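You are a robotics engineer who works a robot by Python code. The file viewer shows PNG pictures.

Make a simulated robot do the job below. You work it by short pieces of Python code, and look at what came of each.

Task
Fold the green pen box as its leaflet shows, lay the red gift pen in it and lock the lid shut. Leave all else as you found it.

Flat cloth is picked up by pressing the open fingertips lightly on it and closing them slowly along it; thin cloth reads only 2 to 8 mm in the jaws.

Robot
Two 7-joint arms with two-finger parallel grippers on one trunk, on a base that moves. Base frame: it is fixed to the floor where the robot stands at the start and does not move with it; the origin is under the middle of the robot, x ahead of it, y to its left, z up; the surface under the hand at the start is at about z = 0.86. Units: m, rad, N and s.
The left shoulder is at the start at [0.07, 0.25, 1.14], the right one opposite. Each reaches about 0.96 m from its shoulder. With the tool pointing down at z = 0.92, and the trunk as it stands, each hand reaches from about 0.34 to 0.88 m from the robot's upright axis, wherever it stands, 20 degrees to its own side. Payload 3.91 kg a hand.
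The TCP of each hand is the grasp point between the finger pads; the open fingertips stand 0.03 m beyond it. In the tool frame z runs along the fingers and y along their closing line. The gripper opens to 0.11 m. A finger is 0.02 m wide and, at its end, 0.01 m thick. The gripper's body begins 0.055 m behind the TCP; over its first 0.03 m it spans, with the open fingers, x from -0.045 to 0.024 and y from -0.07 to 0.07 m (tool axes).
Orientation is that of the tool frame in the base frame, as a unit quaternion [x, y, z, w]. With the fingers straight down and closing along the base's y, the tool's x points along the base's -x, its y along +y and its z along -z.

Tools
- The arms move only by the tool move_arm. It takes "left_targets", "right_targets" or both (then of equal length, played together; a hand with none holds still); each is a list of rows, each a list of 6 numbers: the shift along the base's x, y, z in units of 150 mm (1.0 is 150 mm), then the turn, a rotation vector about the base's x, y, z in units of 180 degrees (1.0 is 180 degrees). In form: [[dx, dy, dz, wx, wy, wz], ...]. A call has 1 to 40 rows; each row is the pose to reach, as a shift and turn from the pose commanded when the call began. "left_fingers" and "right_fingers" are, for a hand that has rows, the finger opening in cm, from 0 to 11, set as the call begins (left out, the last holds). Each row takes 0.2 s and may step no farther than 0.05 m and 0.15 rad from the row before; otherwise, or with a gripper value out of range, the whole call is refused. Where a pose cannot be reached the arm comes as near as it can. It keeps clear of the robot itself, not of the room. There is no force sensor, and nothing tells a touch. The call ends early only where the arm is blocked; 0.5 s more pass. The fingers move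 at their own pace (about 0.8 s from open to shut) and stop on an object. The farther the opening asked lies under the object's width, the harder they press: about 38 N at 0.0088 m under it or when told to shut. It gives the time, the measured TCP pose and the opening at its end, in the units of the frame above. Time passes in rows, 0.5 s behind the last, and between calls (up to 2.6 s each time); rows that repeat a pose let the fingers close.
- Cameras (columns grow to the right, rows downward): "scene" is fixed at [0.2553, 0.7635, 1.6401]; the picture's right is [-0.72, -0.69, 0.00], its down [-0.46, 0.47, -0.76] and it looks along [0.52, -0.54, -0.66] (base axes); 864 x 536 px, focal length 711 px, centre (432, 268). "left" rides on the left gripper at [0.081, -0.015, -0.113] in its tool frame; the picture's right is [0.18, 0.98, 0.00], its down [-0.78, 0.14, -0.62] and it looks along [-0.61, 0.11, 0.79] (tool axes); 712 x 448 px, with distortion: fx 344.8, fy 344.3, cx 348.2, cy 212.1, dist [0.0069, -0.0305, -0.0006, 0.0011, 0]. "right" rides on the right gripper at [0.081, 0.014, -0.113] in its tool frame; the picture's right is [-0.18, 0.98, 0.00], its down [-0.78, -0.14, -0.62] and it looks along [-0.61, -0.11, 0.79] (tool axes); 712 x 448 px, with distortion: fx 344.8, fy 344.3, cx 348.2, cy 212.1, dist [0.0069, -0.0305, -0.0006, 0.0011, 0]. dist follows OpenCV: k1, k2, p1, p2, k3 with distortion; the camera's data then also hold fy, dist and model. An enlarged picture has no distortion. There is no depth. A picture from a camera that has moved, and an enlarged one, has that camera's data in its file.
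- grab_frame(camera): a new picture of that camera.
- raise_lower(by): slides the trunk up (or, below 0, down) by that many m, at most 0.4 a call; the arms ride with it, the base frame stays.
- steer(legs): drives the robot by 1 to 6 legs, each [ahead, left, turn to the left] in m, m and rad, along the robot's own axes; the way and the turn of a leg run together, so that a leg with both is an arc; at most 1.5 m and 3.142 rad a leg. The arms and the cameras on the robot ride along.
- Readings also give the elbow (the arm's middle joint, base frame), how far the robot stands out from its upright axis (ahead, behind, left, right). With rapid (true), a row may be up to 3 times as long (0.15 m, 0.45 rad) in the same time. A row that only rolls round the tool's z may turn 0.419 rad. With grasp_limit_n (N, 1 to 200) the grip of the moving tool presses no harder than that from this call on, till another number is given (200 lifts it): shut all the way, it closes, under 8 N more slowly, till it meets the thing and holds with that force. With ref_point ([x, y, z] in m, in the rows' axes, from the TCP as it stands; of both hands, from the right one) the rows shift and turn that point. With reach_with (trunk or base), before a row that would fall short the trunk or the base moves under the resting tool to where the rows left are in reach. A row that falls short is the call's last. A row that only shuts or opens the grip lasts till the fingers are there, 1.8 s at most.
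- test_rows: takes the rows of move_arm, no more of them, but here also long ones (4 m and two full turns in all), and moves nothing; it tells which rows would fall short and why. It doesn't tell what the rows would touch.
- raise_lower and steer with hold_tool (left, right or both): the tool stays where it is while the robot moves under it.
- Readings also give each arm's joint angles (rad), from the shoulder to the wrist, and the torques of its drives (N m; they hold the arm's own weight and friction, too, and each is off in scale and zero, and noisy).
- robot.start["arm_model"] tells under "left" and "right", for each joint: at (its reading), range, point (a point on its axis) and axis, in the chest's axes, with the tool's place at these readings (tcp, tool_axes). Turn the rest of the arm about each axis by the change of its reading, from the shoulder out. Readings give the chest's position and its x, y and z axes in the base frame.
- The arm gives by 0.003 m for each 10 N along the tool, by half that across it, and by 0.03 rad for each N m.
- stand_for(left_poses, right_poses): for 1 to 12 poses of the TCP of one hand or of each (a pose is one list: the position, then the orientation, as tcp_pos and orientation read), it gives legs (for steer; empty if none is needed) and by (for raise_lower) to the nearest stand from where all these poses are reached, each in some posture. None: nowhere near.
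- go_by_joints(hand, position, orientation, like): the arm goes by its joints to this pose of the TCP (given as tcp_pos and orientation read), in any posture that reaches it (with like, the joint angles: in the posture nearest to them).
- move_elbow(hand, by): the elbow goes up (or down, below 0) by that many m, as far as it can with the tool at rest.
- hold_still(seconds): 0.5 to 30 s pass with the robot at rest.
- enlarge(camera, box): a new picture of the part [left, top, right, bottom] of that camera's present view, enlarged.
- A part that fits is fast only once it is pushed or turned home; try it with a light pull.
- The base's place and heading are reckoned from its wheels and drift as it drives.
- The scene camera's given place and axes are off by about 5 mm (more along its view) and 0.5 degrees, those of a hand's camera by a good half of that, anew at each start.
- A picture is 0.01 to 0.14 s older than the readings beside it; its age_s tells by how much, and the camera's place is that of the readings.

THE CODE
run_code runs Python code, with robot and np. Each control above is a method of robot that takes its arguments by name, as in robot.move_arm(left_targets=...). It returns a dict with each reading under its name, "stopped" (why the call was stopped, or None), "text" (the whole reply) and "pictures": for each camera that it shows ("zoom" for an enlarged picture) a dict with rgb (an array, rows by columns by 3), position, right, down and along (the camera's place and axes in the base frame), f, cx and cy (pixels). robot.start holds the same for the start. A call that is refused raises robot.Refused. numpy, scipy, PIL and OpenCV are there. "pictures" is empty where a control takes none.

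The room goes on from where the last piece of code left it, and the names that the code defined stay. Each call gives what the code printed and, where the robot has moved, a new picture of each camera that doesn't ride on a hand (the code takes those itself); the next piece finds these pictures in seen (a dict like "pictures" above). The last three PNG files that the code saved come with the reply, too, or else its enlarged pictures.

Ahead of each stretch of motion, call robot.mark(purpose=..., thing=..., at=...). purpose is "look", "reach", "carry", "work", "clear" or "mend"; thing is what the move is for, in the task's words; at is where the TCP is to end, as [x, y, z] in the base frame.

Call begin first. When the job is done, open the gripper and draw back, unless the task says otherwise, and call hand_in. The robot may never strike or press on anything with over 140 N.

Request:
begin()

```text
The code runs in /workdir/runs/start0.
clock: 0.0
left_tcp_pos: [0.5903, 0.3954, 1.078]
left_orientation: [0.0, 1.0, 0.0, -0.001]
left_gripper_width: 0.1101
left_joint angles: [1.41, 0.988, -0.998, 1.656, 1.511, -2.011, 0.628]
left_joint torques: [21.86, 2.6, 7.54, 1.31, -0.27, 0.06, 0.19]
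left_elbow: [0.3008, 0.5778, 1.1121]
right_tcp_pos: [0.6626, -0.1318, 1.0479]
right_orientation: [0.0, 1.0, -0.001, -0.001]
right_gripper_width: 0.1101
right_joint angles: [1.56, 0.464, -1.288, 1.433, -1.623, 1.843, -2.183]
right_joint torques: [25.48, -1.61, 8.42, 1.32, 0.08, -0.15, 0.2]
right_elbow: [0.4361, -0.413, 1.1464]
trunk travel left (down, up): [-0.575, 0.365]
robot x, y, heading: [0.0012, -0.0001, 0.0]
stands out: [0.717, 0.29, 0.659, 0.493]
chest position: [0.0052, 0.0007, 1.1399]
chest axes: [[1.0, 0.0, -0.0043], [0.0, 1.0, -0.0009], [0.0043, 0.0009, 1.0]]
at 0 s; pictures: scene
```

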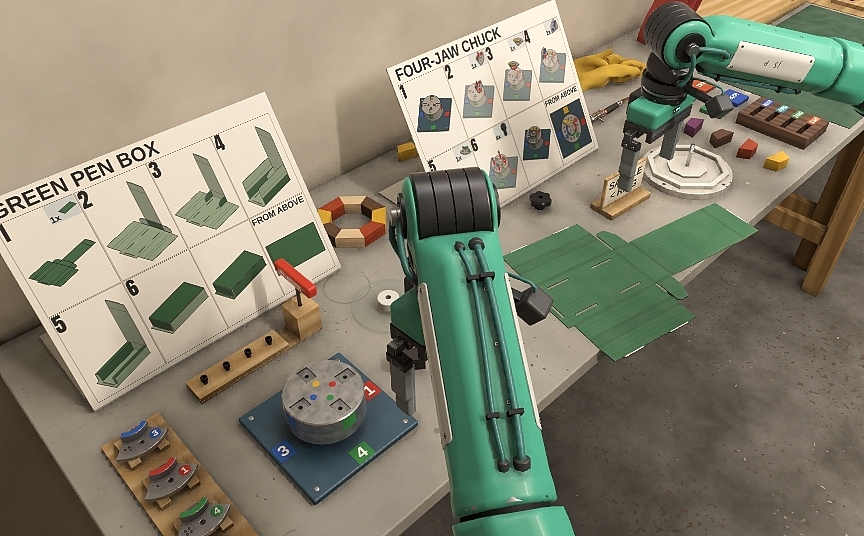

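```python
from PIL import Image
import cv2
print(robot.start.keys())
print(robot.start['arm_model'])
def save(p,name): Image.fromarray(p['rgb']).save(name)
r=robot.enlarge(camera='scene',box=[0,90,350,420]); save(r['pictures']['zoom'],'a.png')
r=robot.grab_frame(camera='left'); L0=r['pictures']['left']; save(L0,'b.png')
r=robot.grab_frame(camera='right'); R0=r['pictures']['right']; save(R0,'c.png')
print({k:v for k,v in R0.items() if k!='rgb'})
```

```text
dict_keys(['stopped', 'text', 'clock', 'left_tcp_pos', 'left_orientation', 'left_gripper_width', 'left_joint angles', 'left_joint torques', 'left_elbow', 'right_tcp_pos', 'right_orientation', 'right_gripper_width', 'right_joint angles', 'right_joint torques', 'right_elbow', 'trunk travel left (down, up)', 'robot x, y, heading', 'stands out', 'chest position', 'chest axes', 'pictures', 'arm_model'])
{'left': {'at': [1.41005, 0.98786, -0.99798, 1.65544, 1.51111, -2.01149, 0.62849], 'range': [[-1.15192, 2.96706], [-0.40143, 2.56563], [-2.56563, 2.56563], [0.03491, 2.51327], [-2.86234, 2.86234], [-2.00713, 2.00713], [-3.00197, 3.00197]], 'point': [[0.0651, 0.1734, 0.0008], [0.0651, 0.249, 0.0008], [0.1303, 0.3491, -0.0094], [0.2981, 0.5737, -0.0246], [0.3965, 0.5265, 0.0255], [0.5799, 0.3927, 0.134], [0.5803, 0.3928, 0.079]], 'axis': [[0.0, -1.0, -0.0009], [0.1558, -0.0009, 0.9878], [-0.5437, -0.8349, 0.085], [0.3161, -0.2976, -0.9009], [-0.7287, 0.5319, -0.4314], [-0.5876, -0.8092, -0.0052], [-0.0074, -0.001, 1.0]], 'slides': [False, False, False, False, False, False, False], 'tcp': [0.5813, 0.3929, -0.056], 'tool_axes': [[-1.0, -0.0004, -0.0074], [-0.0004, 1.0, 0.001], [0.0074, 0.001, -1.0]]}, 'right': {'at': [1.56032, 0.46513, -1.28753, 1.43239, -1.62263, 1.84342, -2.18323], 'range': [[-1.15192, 2.96706], [-0.40143, 2.56563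], [-2.56563, 2.56563], [0.03491, 2.51327], [-2.86234, 2.86234], [-2.00713, 2.00713], [-3.00197, 3.00197]], 'point': [[0.0651, -0.1754, 0.0005], [0.0651, -0.251, 0.0004], [0.1723, -0.3049, -0.0003], [0.4312, -0.4133, 0.0036], [0.513, -0.3313, 0.0352], [0.6518, -0.133, 0.1041], [0.6522, -0.133, 0.0491]], 'axis': [[0.0, -1.0, -0.0009], [-0.0061, 0.0009, -1.0], [0.8938, -0.4485, -0.0059], [-0.1195, -0.2507, 0.9607], [0.5515, 0.7879, 0.2741], [-0.8183, 0.5748, -0.0058], [0.0077, 0.0009, -1.0]], 'slides': [False, False, False, False, False, False, False], 'tcp': [0.6532, -0.1329, -0.0859], 'tool_axes': [[-1.0, 0.0, -0.0077], [0.0, 1.0, 0.0009], [0.0077, 0.0009, -1.0]]}}
{'position': array([ 0.5812, -0.1168,  1.1607]), 'right': array([ 1.779e-01,  9.840e-01, -8.000e-04]), 'down': array([ 0.7757, -0.1398,  0.6155]), 'along': array([ 0.6056, -0.1102, -0.7881]), 'f': 344.8, 'cx': 348.2, 'cy': 212.1, 'fy': 344.3, 'dist': array([ 0.0069, -0.0305, -0.0006,  0.0011,  0.    ]), 'model': 'radial', 'age_s': 0.035}
at 0 s; pictures: a.png, b.png, c.png
```

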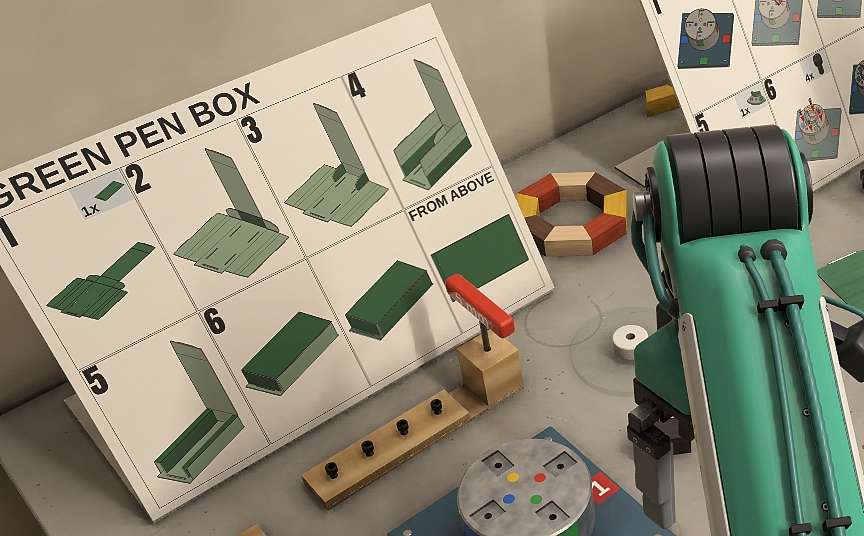

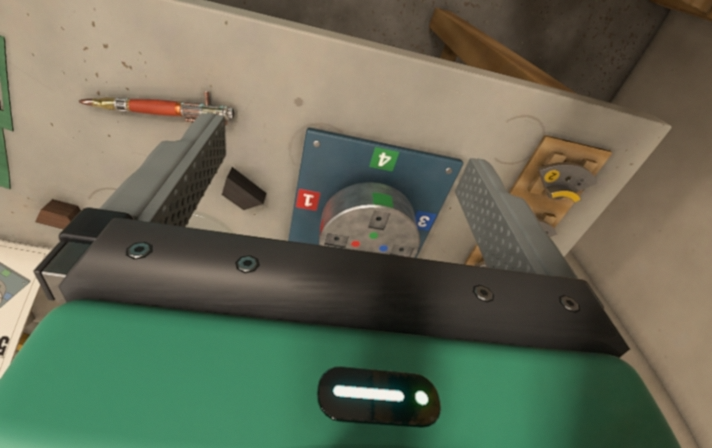

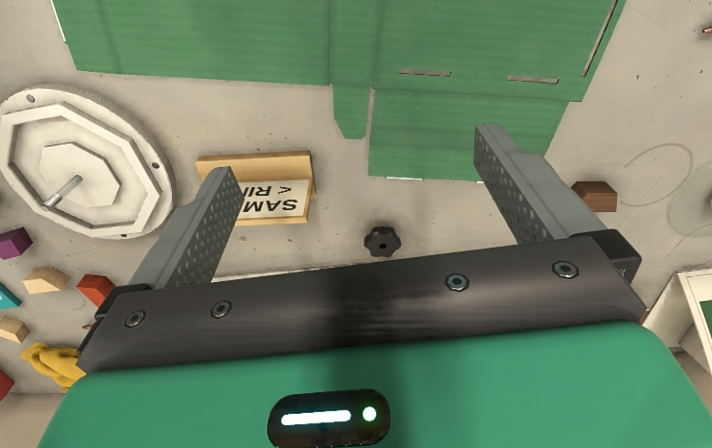

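```python
r=robot.enlarge(camera='scene',box=[0,160,190,300]); save(r['pictures']['zoom'],'a.png')
r=robot.enlarge(camera='scene',box=[150,110,320,240]); save(r['pictures']['zoom'],'b.png')
r=robot.enlarge(camera='scene',box=[80,230,290,400]); save(r['pictures']['zoom'],'c.png')
```

```text
at 0 s; pictures: a.png, b.png, c.png
```

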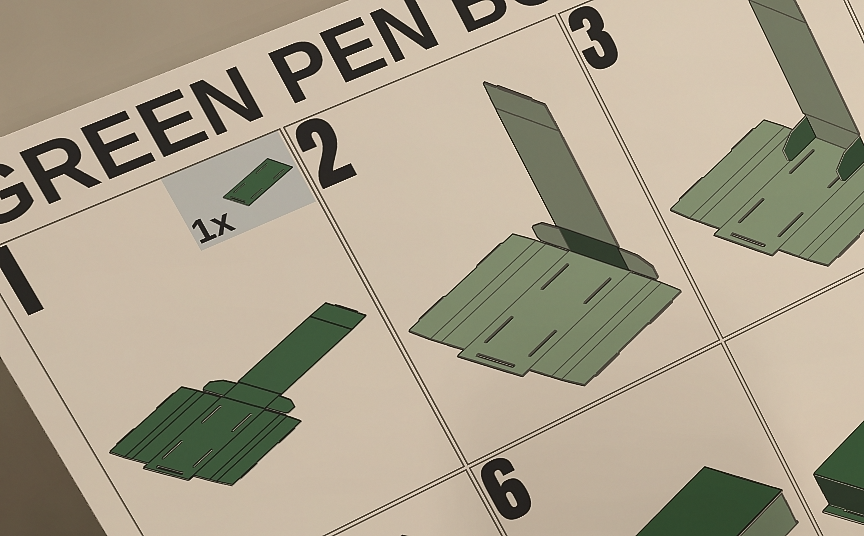

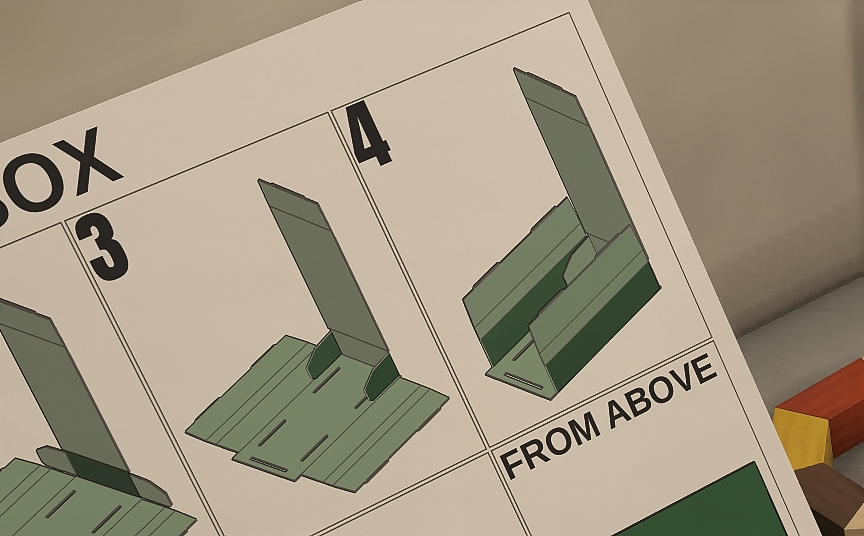

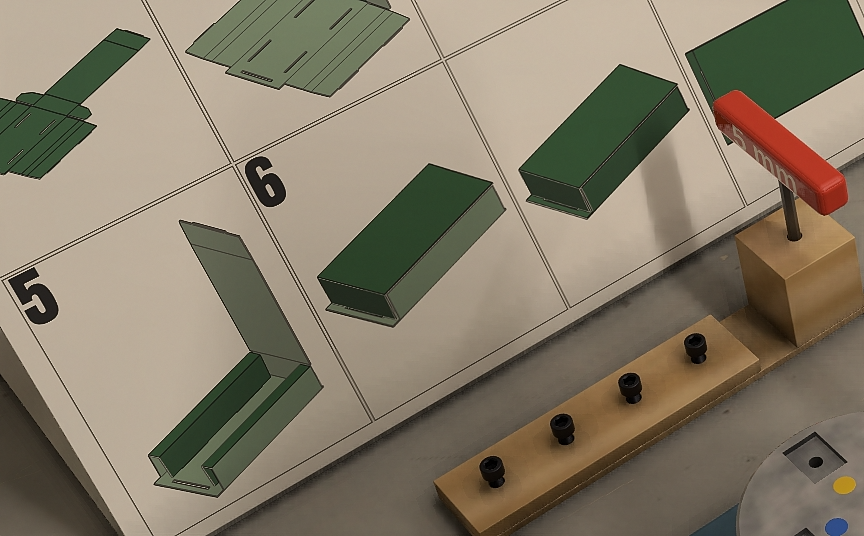

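```python
r=robot.enlarge(camera='scene',box=[490,190,770,370]); Zb=r['pictures']['zoom']; save(Zb,'a.png')
print({k:v for k,v in Zb.items() if k!='rgb'})
r=robot.enlarge(camera='scene',box=[500,215,650,310]); Zb1=r['pictures']['zoom']; save(Zb1,'b.png')
r=robot.enlarge(camera='scene',box=[555,265,705,365]); Zb2=r['pictures']['zoom']; save(Zb2,'c.png')
```

```text
{'position': array([0.2553, 0.7635, 1.6401]), 'right': array([-0.7191, -0.6949,  0.    ]), 'down': array([-0.4557,  0.4715, -0.755 ]), 'along': array([ 0.5247, -0.5429, -0.6557]), 'f': 2118.1, 'cx': -157.6, 'cy': 232.3, 'age_s': 0.027}
at 0 s; pictures: a.png, b.png, c.png
```

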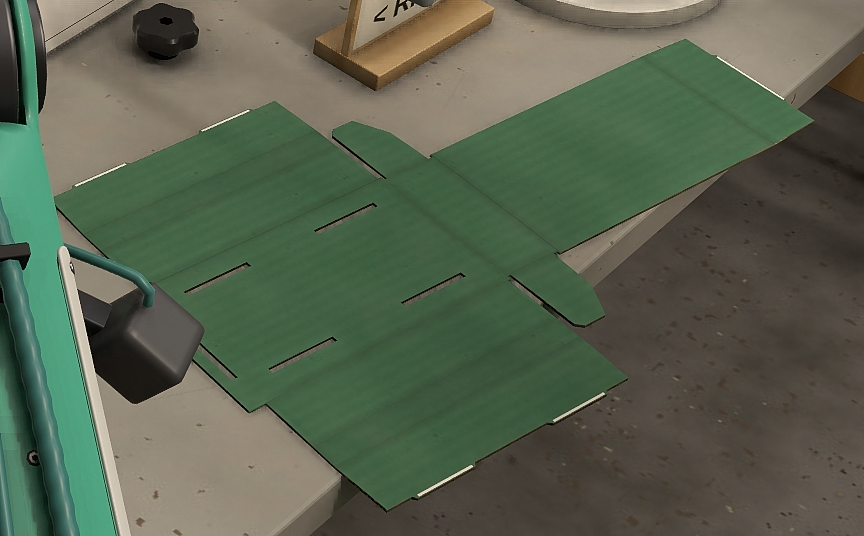

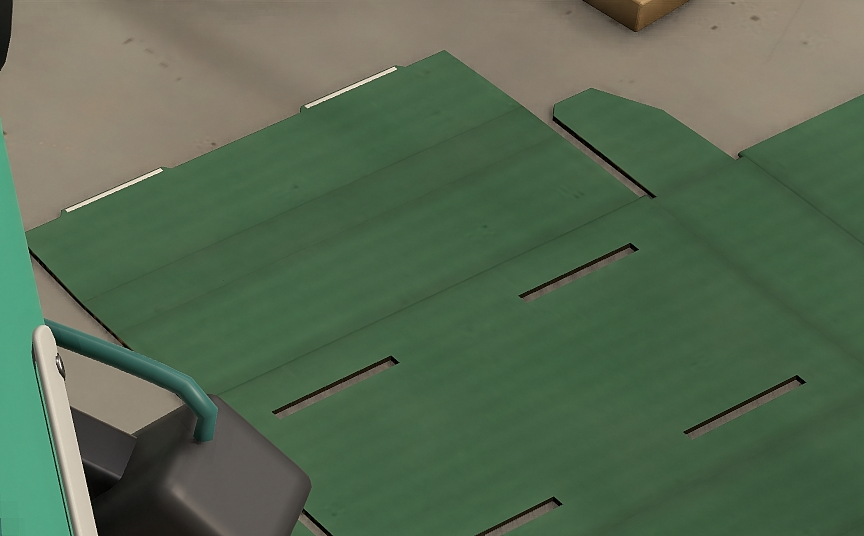

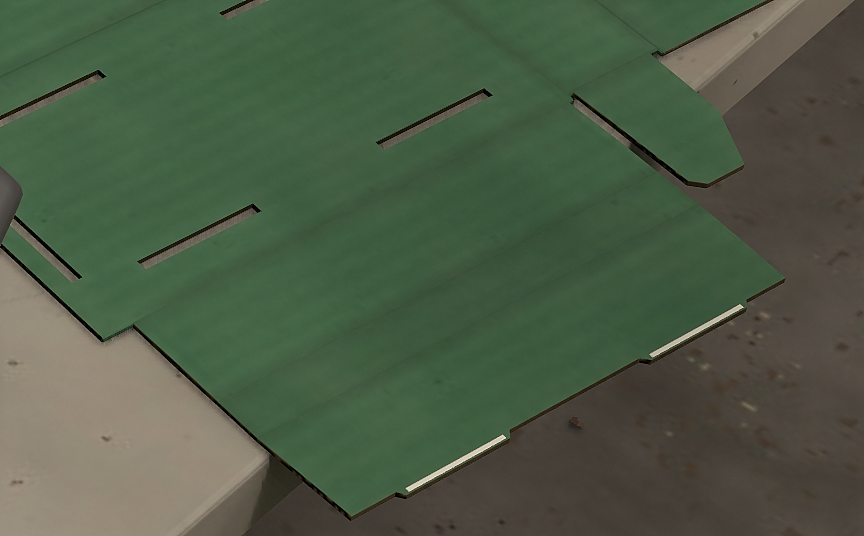

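```python
r=robot.enlarge(camera='scene',box=[165,145,255,240]); save(r['pictures']['zoom'],'a.png')
r=robot.enlarge(camera='scene',box=[205,120,305,215]); save(r['pictures']['zoom'],'b.png')
r=robot.enlarge(camera='scene',box=[80,292,170,395]); save(r['pictures']['zoom'],'c.png')
```

```text
at 0 s; pictures: a.png, b.png, c.png
```

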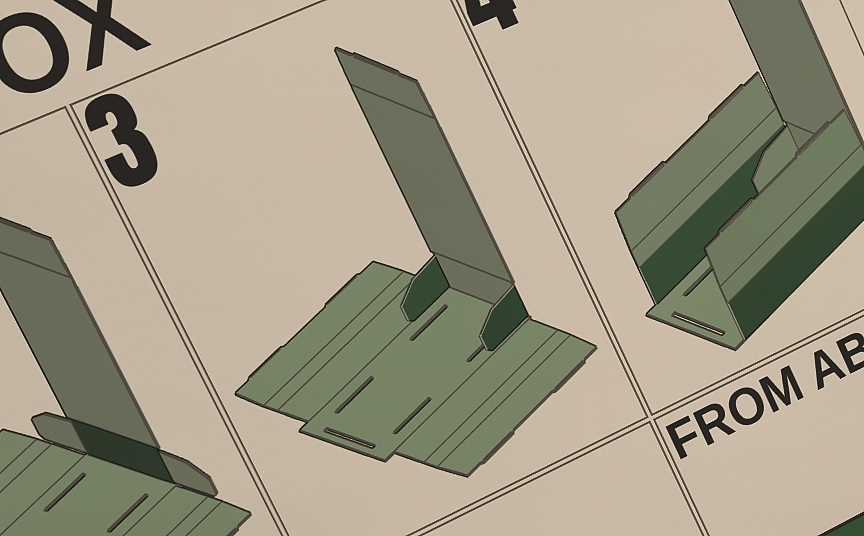

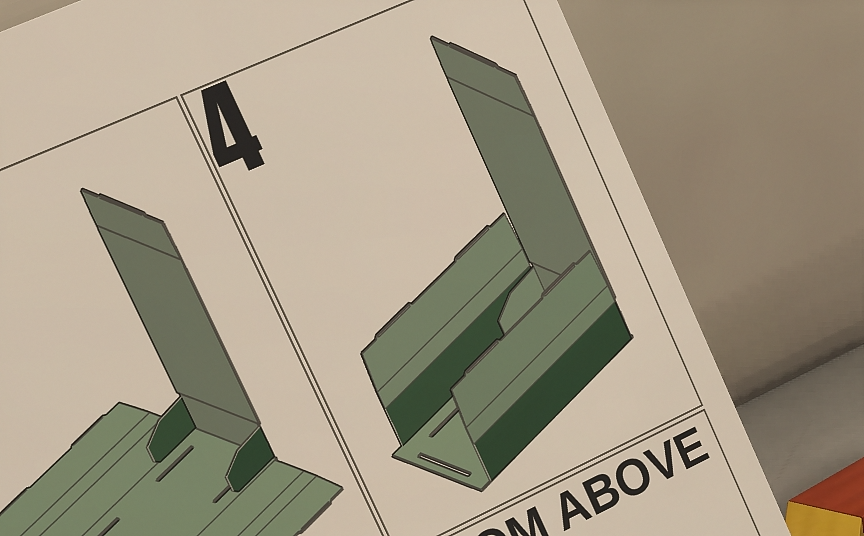

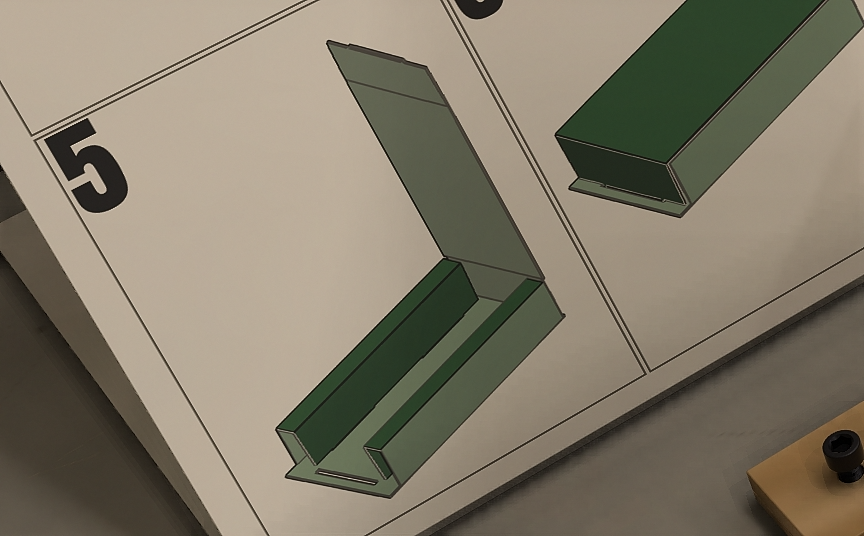

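```python
r=robot.enlarge(camera='scene',box=[140,240,280,340]); save(r['pictures']['zoom'],'a.png')
def proj(p,P):
    P=np.asarray(P,float); d=P-np.asarray(p['position'])
    x=d@np.asarray(p['right']); y=d@np.asarray(p['down']); z=d@np.asarray(p['along'])
    x=x/z;y=y/z
    if 'dist' in p and p.get('dist') is not None:
        k1,k2,p1,p2,k3=p['dist']; r2=x*x+y*y
        s=1+k1*r2+k2*r2*r2+k3*r2**3
        x,y=x*s+2*p1*x*y+p2*(r2+2*x*x), y*s+p1*(r2+2*y*y)+2*p2*x*y
    return np.stack([p['f']*x+p['cx'],p.get('fy',p['f'])*y+p['cy']],-1)
def ray(p,u,v):
    x=(u-p['cx'])/p['f']; y=(v-p['cy'])/p.get('fy',p['f'])
    if 'dist' in p and p.get('dist') is not None:
        xy=cv2.undistortPoints(np.array([[[x,y]]],float),np.eye(3),np.asarray(p['dist'],float))[0,0]; x,y=xy
    d=x*np.asarray(p['right'])+y*np.asarray(p['down'])+np.asarray(p['along'])
    return np.asarray(p['position']),d/np.linalg.norm(d)
def onz(p,u,v,z):
    o,d=ray(p,u,v); return o+d*(z-o[2])/d[2]
def tri(*obs):
    A=np.zeros((3,3));b=np.zeros(3)
    rs=[ray(*o) for o in obs]
    for o,d in rs:
        M=np.eye(3)-np.outer(d,d);A+=M;b+=M@o
    X=np.linalg.solve(A,b)
    return X,[float(np.linalg.norm(np.cross(X-o,d))) for o,d in rs]
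def topview(p,z,x0,x1,y0,y1,res=0.0005,grid=0.02):
    # image up = +x, image left = +y
    xs=np.arange(x1,x0,-res); ys=np.arange(y1,y0,-res)
    X,Y=np.meshgrid(xs,ys,indexing='ij')
    uv=proj(p,np.stack([X,Y,np.full_like(X,z)],-1)).astype(np.float32)
    im=cv2.remap(p['rgb'],uv[...,0],uv[...,1],cv2.INTER_CUBIC)
    if grid:
        for gx in np.arange(np.ceil(x0/grid)*grid,x1,grid):
            r_=int(round((x1-gx)/res)); cv2.line(im,(0,r_),(8,r_),(255,255,0),1); cv2.putText(im,'%.2f'%gx,(10,r_+4),0,0.35,(255,255,0),1)
        for gy in np.arange(np.ceil(y0/grid)*grid,y1,grid):
            c=int(round((y1-gy)/res)); cv2.line(im,(c,0),(c,8),(255,255,0),1); cv2.putText(im,'%.2f'%gy,(c-14,20),0,0.35,(255,255,0),1)
    return im
Image.fromarray(topview(Zb,0.862,0.38,0.74,-0.36,0.16)).save('b.png')
Image.fromarray(topview(R0,0.862,0.38,0.74,-0.36,0.16)).save('c.png')
S0=robot.start['pictures']['scene']
```

```text
at 0 s; pictures: a.png, b.png, c.png
```

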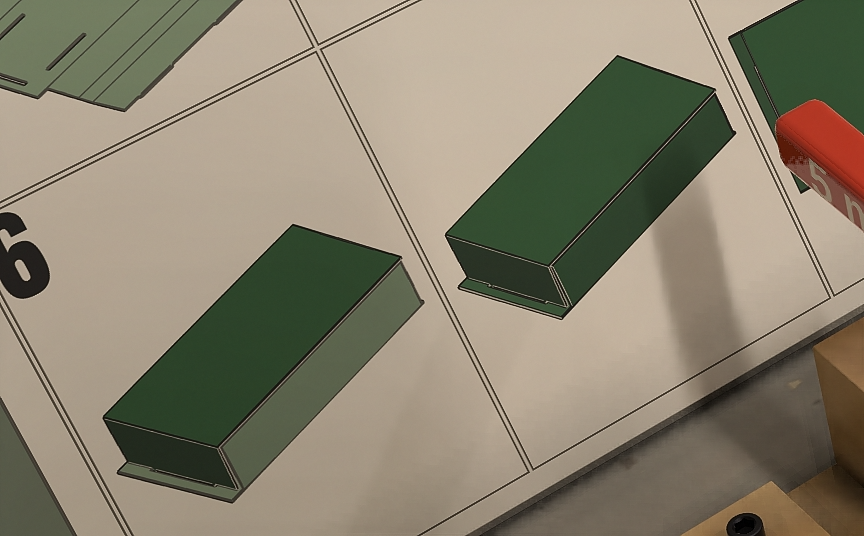

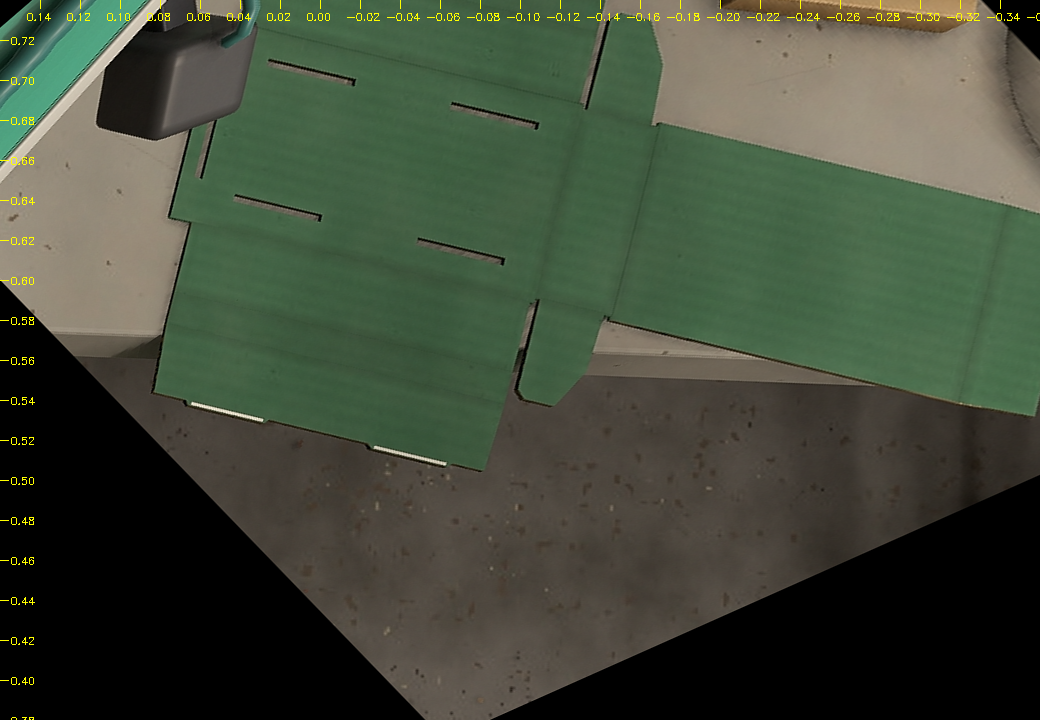

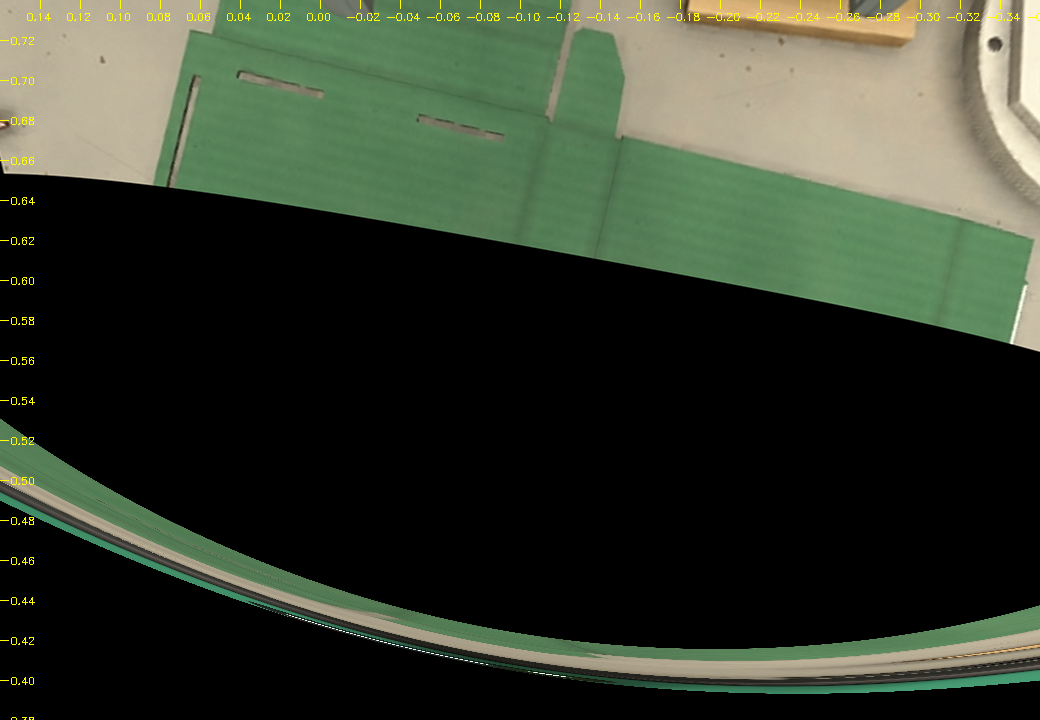

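```python
r=robot.enlarge(camera='scene',box=[560,20,864,230]); save(r['pictures']['zoom'],'a.png')
r=robot.enlarge(camera='left',box=[40,40,280,190]); ZLp=r['pictures']['zoom']; save(ZLp,'b.png')
im=topview(S0,0.862,0.45,1.15,-0.7,0.8,res=0.00125,grid=0.1); Image.fromarray(im).save('c.png')
```

```text
at 0 s; pictures: a.png, b.png, c.png
```

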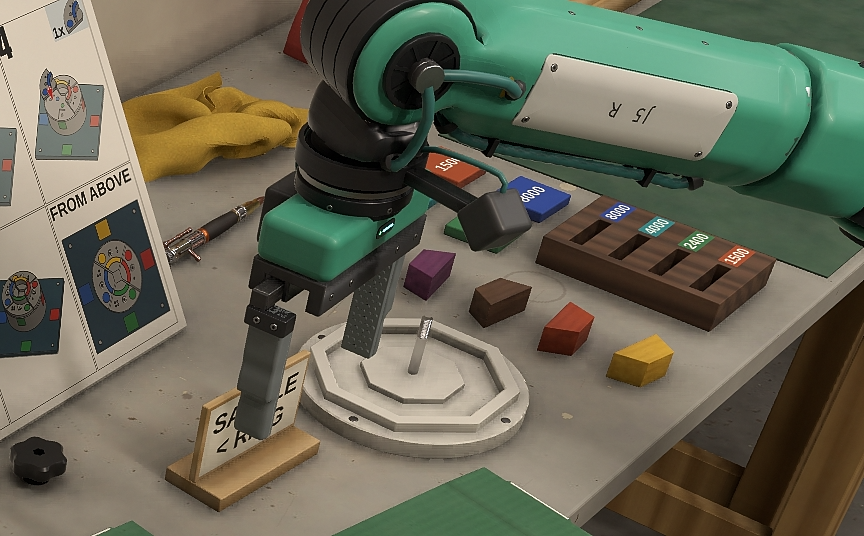

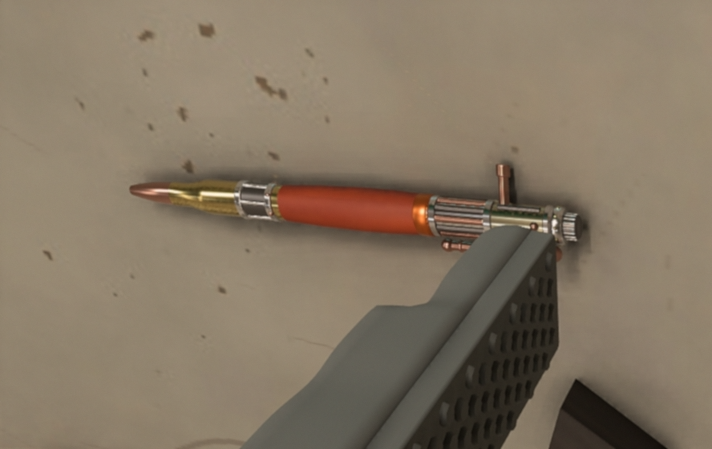

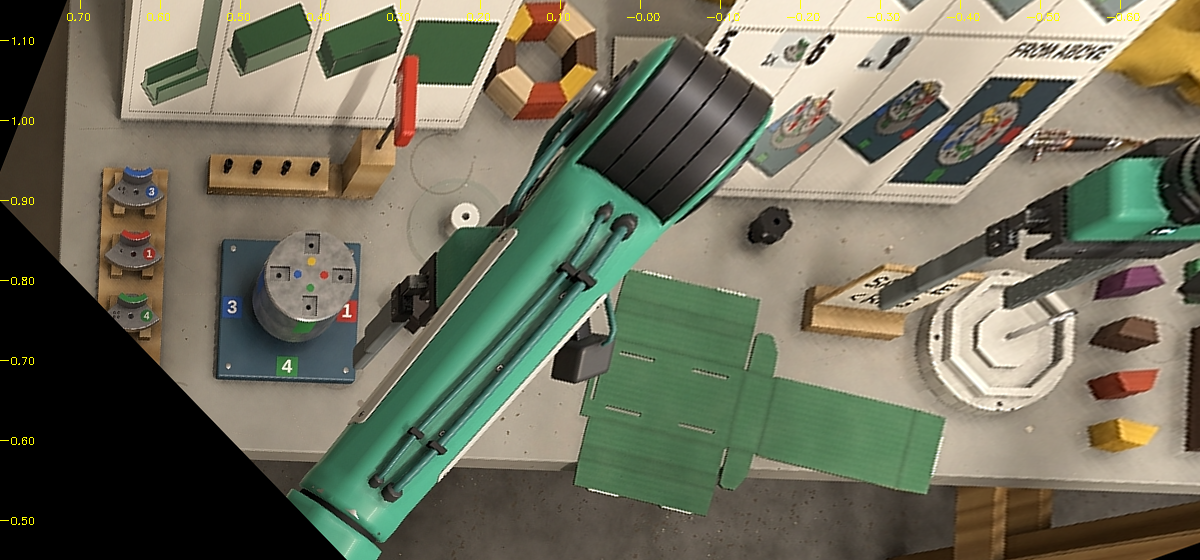

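```python
r=robot.enlarge(camera='right',box=[320,0,640,200]); ZR1=r['pictures']['zoom']; save(ZR1,'a.png')
r=robot.enlarge(camera='right',box=[30,0,390,200]); ZR2=r['pictures']['zoom']; save(ZR2,'b.png')
r=robot.enlarge(camera='left',box=[0,0,160,230]); ZL2=r['pictures']['zoom']; save(ZL2,'c.png')
```

```text
at 0 s; pictures: a.png, b.png, c.png
```

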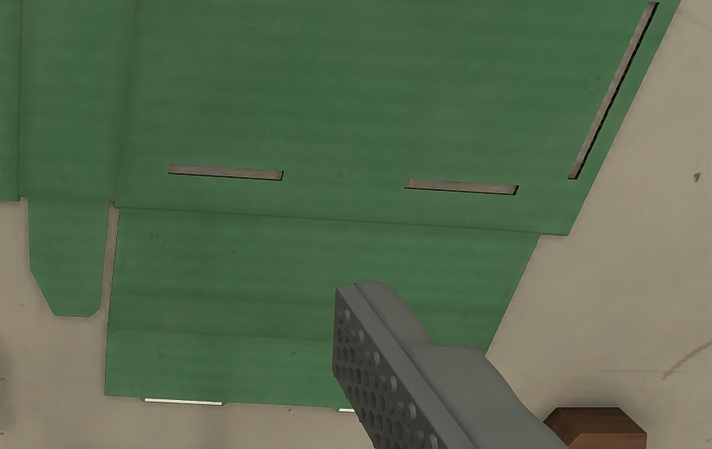

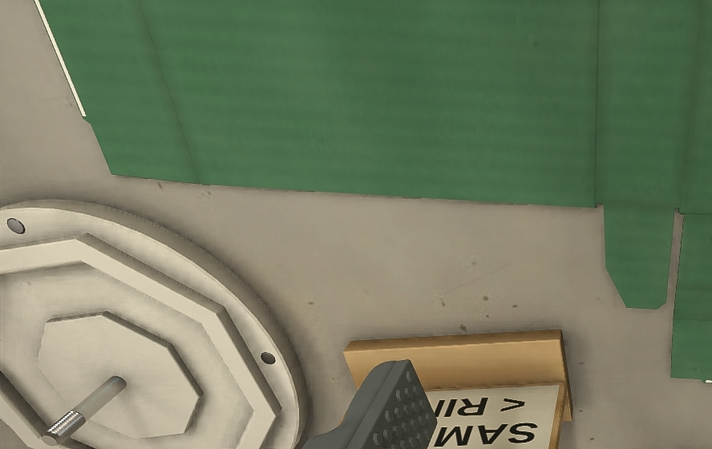

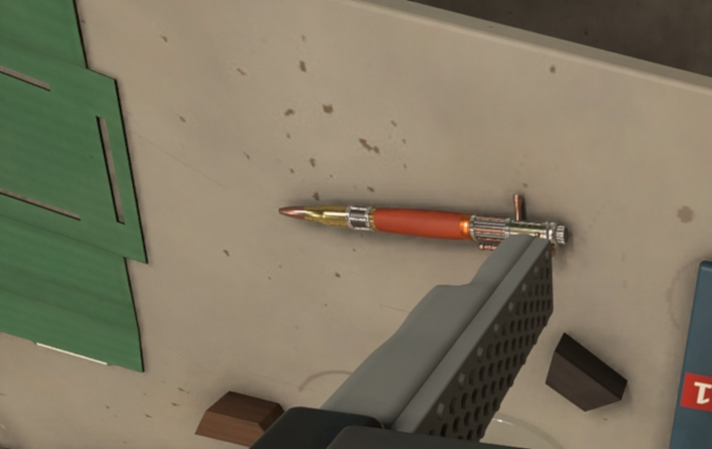

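```python
np.set_printoptions(precision=4,suppress=True,linewidth=150)
print(tri((ZR1,567,235),(ZL2,147,263)))
print(tri((ZR1,573,179),(ZL2,121,222)))
print(tri((ZR1,653,3),(ZL2,100,116)))
print(tri((ZR1,539,235),(ZL2,124,257)))
print(tri((ZR1,517,190),(ZL2,80,218)))
print(tri((R0,702,30),(ZL2,279,211)))
print('scene+right')
print(tri((ZR1,105,395),(Zb,275,101)))
print(tri((ZR2,112,175),(Zb,686,39)))
print(tri((ZR1,283,175),(Zb,316,231)))
print(tri((ZL2,117,79),(Zb,249,412)))
for z in (0.855,0.86,0.865):
  print(z,onz(ZR1,567,235,z),onz(ZL2,147,263,z),onz(ZL2,117,79,z),onz(Zb,249,412,z))
Image.fromarray(topview(ZL2,0.862,0.55,0.85,-0.02,0.36,res=0.0004)).save('a.png')
```

```text
(array([0.7201, 0.0625, 0.8641]), [0.004236500885027435, 0.004236500885027712])
(array([0.697 , 0.0594, 0.8646]), [0.004470953386630358, 0.0044709533866303195])
(array([0.6416, 0.0731, 0.8639]), [0.004258277765564521, 0.004258277765564463])
(array([0.7183, 0.0515, 0.8641]), [0.004063024463511471, 0.004063024463511095])
(array([0.698 , 0.0393, 0.8647]), [0.004034818539004603, 0.004034818539004308])
(array([0.6719, 0.1477, 0.8693]), [0.0031904596866832394, 0.003190459686683367])
scene+right
(array([ 0.761 , -0.1293,  0.8775]), [0.0023959753904246473, 0.002395975390424772])
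(array([ 0.6149, -0.3355,  0.8909]), [0.0030428553344459684, 0.003042855334446207])
(array([ 0.6783, -0.0509,  0.8759]), [0.0015467115787987154, 0.0015467115787986497])
(array([0.5977, 0.1405, 0.9284]), [0.004600983390239949, 0.004600983390239976])
0.855 [0.7292 0.0696 0.855 ] [0.7209 0.0552 0.855 ] [0.6211 0.0811 0.855 ] [0.6349 0.0694 0.855 ]
0.86 [0.7267 0.0666 0.86  ] [0.7177 0.06   0.86  ] [0.6195 0.0855 0.86  ] [0.6325 0.0739 0.86  ]
0.865 [0.7243 0.0635 0.865 ] [0.7145 0.0649 0.865 ] [0.6178 0.09   0.865 ] [0.6301 0.0783 0.865 ]
at 0 s; pictures: a.png
```

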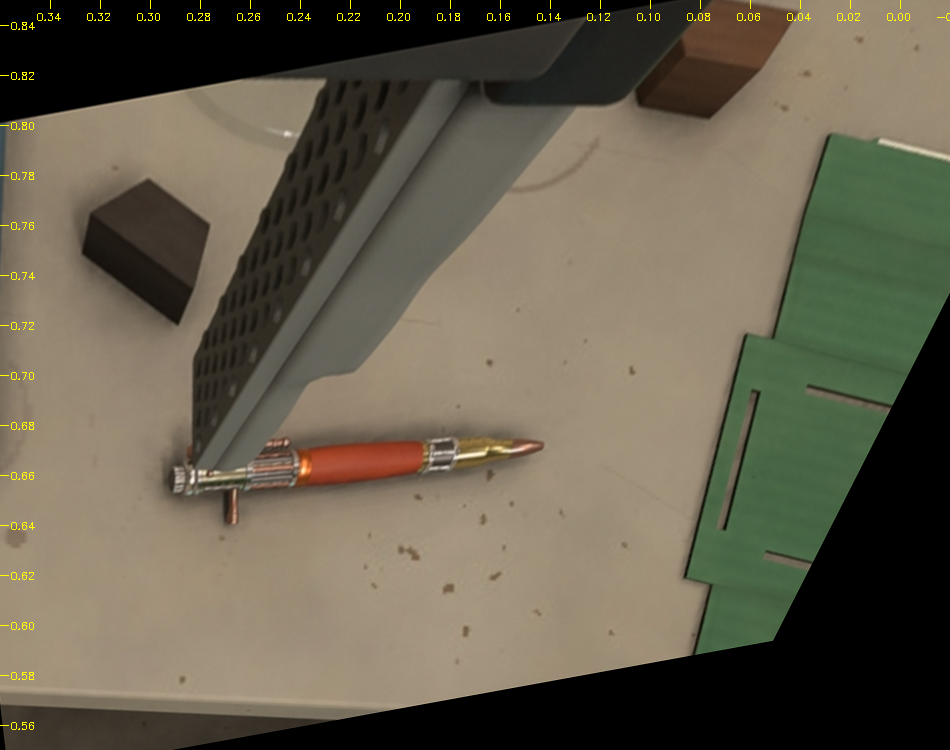

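```python
def frame(o,ang):
    a=np.radians(ang); return np.array(o,float),np.array([np.cos(a),-np.sin(a),0]),np.array([np.sin(a),np.cos(a),0])
def rect(p,F,z,v0,v1,u0,u1,res=0.0003,grid=0.01,gain=1.0):
    o,ev,eu=F
    vs=np.arange(v1,v0,-res); us=np.arange(u1,u0,-res)
    V,U=np.meshgrid(vs,us,indexing='ij')
    P=o+V[...,None]*ev+U[...,None]*eu; P[...,2]=z
    uv=proj(p,P).astype(np.float32)
    im=cv2.remap(p['rgb'],uv[...,0],uv[...,1],cv2.INTER_CUBIC)
    if gain!=1: im=np.clip((im.astype(float)-np.array([60,105,65]))*gain+120,0,255).astype(np.uint8)
    for g in np.arange(np.ceil(v0/grid)*grid,v1,grid):
        r_=int(round((v1-g)/res)); cv2.line(im,(0,r_),(8,r_),(255,255,0),1); cv2.putText(im,'%d'%round(g*1000),(10,r_+4),0,0.35,(255,255,0),1)
    for g in np.arange(np.ceil(u0/grid)*grid,u1,grid):
        c=int(round((u1-g)/res)); cv2.line(im,(c,0),(c,8),(255,255,0),1); cv2.putText(im,'%d'%round(g*1000),(c-10,20),0,0.35,(255,255,0),1)
    return im
c1=onz(Zb,385,179,0.863);c2=onz(Zb,510,276,0.863);print(c1,c2,np.degrees(np.arctan2(*(c1-c2)[[1,0]])))
Fs=frame((c1+c2)/2,13.4)
Image.fromarray(rect(Zb,Fs,0.863,-0.15,0.15,-0.06,0.2,gain=2.5)).save('a.png')
Image.fromarray(rect(Zb,Fs,0.863,-0.11,0.11,-0.27,0.02,gain=2.5)).save('b.png')
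c1=onz(ZR1,117,203,0.863); print(c1)
Fr=frame(c1-0.0485*Fs[1],13.4);print(Fr)
Image.fromarray(rect(ZR1,Fr,0.863,-0.05,0.15,-0.06,0.2,gain=2.5)).save('c.png')
```

```text
[ 0.6849 -0.1309  0.863 ] [ 0.5894 -0.1073  0.863 ] -13.886618615797108
[ 0.6803 -0.1127  0.863 ]
(array([ 0.6331, -0.1015,  0.863 ]), array([ 0.9728, -0.2317,  0.    ]), array([0.2317, 0.9728, 0.    ]))
at 0 s; pictures: a.png, b.png, c.png
```

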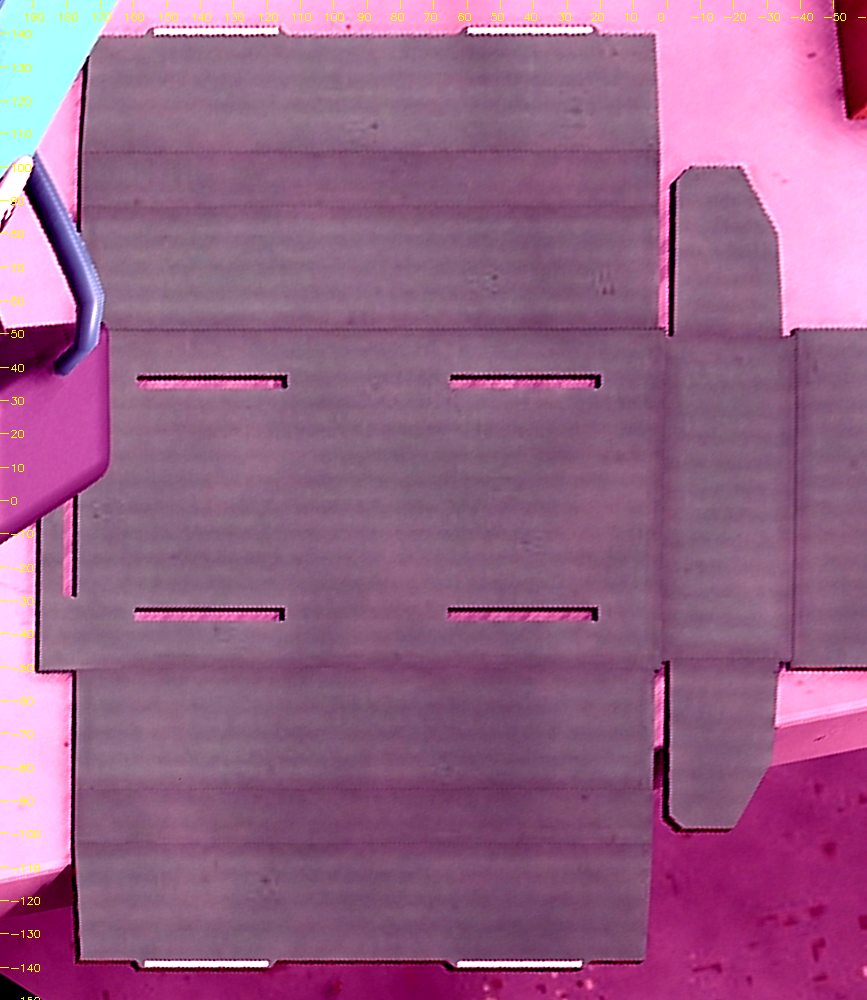

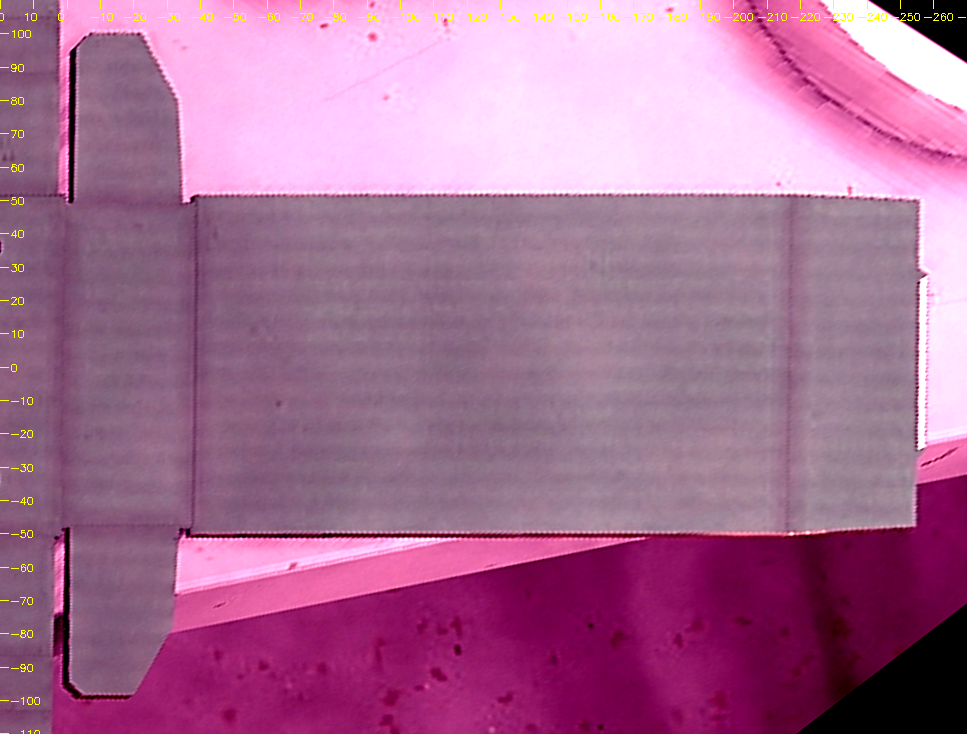

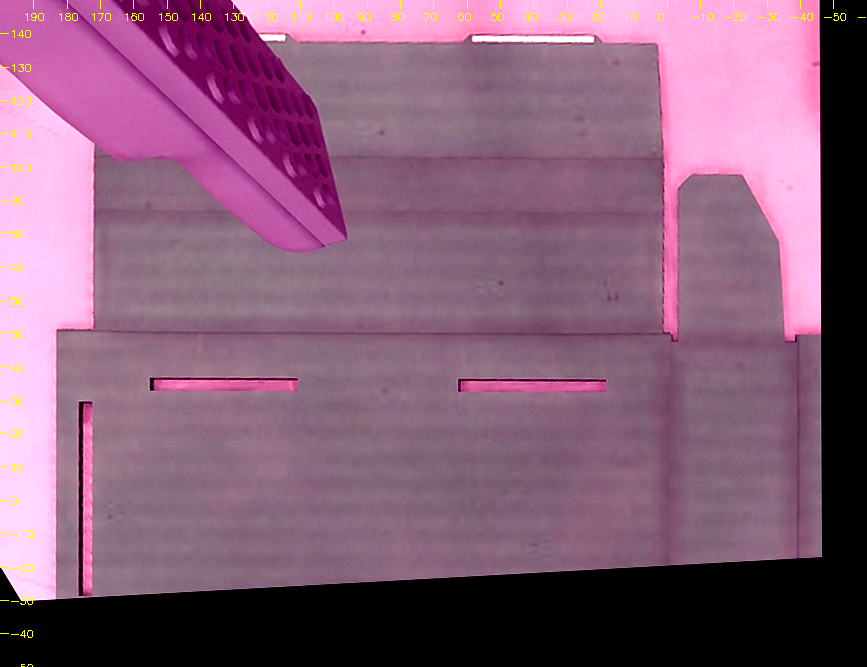

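```python
r=robot.enlarge(camera='scene',box=[600,70,750,200]); ZH=r['pictures']['zoom']; save(ZH,'a.png')
r=robot.enlarge(camera='right',box=[440,100,660,280]); ZRf1=r['pictures']['zoom']; save(ZRf1,'b.png')
r=robot.enlarge(camera='right',box=[80,140,300,320]); ZRf2=r['pictures']['zoom']; save(ZRf2,'c.png')
from scipy.spatial.transform import Rotation as Rot, Slerp
def Rz(a): return Rot.from_euler('z',a,degrees=True).as_matrix()
def Rax(ax,a): return Rot.from_rotvec(np.asarray(ax,float)/np.linalg.norm(ax)*np.radians(a)).as_matrix()
def toolR(z,x):
    z=np.asarray(z,float);z/=np.linalg.norm(z);x=np.asarray(x,float);x=x-z*(x@z);x/=np.linalg.norm(x)
    return np.stack([x,np.cross(z,x),z],1)
def meas(r,h): return np.array(r[h+'_tcp_pos'],float),Rot.from_quat(r[h+'_orientation']).as_matrix()
cmd={h:(np.array(robot.start[h+'_tcp_pos'],float),toolR([0,0,-1],[-1,0,0])) for h in('left','right')}
def rows_of(h,poses):
    p0,R0_=cmd[h]
    return [list((p-p0)/0.15)+list(Rot.from_matrix(R@R0_.T).as_rotvec()/np.pi) for p,R in poses]
def test(left=None,right=None):
    kw={}
    if left: kw['left_targets']=rows_of('left',left)
    if right: kw['right_targets']=rows_of('right',right)
    try: return robot.test_rows(**kw)
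    except robot.Refused as e: return {'text':'REFUSED '+str(e)}
ez=np.array([0,0,1.])
o,ev,eu=frame([0.610,-0.101,0.862],13.4)
for sgn in (1,-1):
    Rg=toolR(ev,sgn*eu); pg=o-0.17*eu-0.058*ev
    seq=[(np.array([0.46,-0.22,1.0]),toolR(ev-ez,sgn*eu-ev*0.5)),(pg-0.05*ev,Rg),(pg,Rg)]
    for a in (30,60,90,120,90):
        Q=Rax(ev,-a); seq.append((o+Q@(pg-o),Q@Rg))
    p9,R9=seq[-1]; c=o+0.087*eu
    for a in (35,70,103.4):
        Q=Rz(a); seq.append((c+Q@(p9-c),Q@R9))
    print(sgn,seq[7][0],seq[-1][0]); t=test(right=seq); print(t['text']); print(t.keys())
```

```text
1 [ 0.5536 -0.0876  1.032 ] [ 0.7172 -0.0744  1.032 ]
right hand would fall short: row 1, 2, 3, 4, 5, 9, 10, 11 (row 1: joint 4 at its end (1 is at the shoulder); short by 0.012 m and 0.087 rad; another posture of the arm reaches the last pose; with reach_with the robot looks for a place from which the rows are in reach)
dict_keys(['stopped', 'text', 'right hand would fall short', 'pictures'])
-1 [ 0.5536 -0.0876  1.032 ] [ 0.7172 -0.0744  1.032 ]
right hand would fall short: row 1, 2, 3, 4, 5, 6, 7, 8, 9 (row 1: joint 4 at its end (1 is at the shoulder); short by 0.01 m and 0.052 rad; another posture of the arm reaches the last pose; with reach_with the robot looks for a place from which the rows are in reach)
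dict_keys(['stopped', 'text', 'right hand would fall short', 'pictures'])
at 0 s; pictures: scene, a.png, b.png, c.png
```

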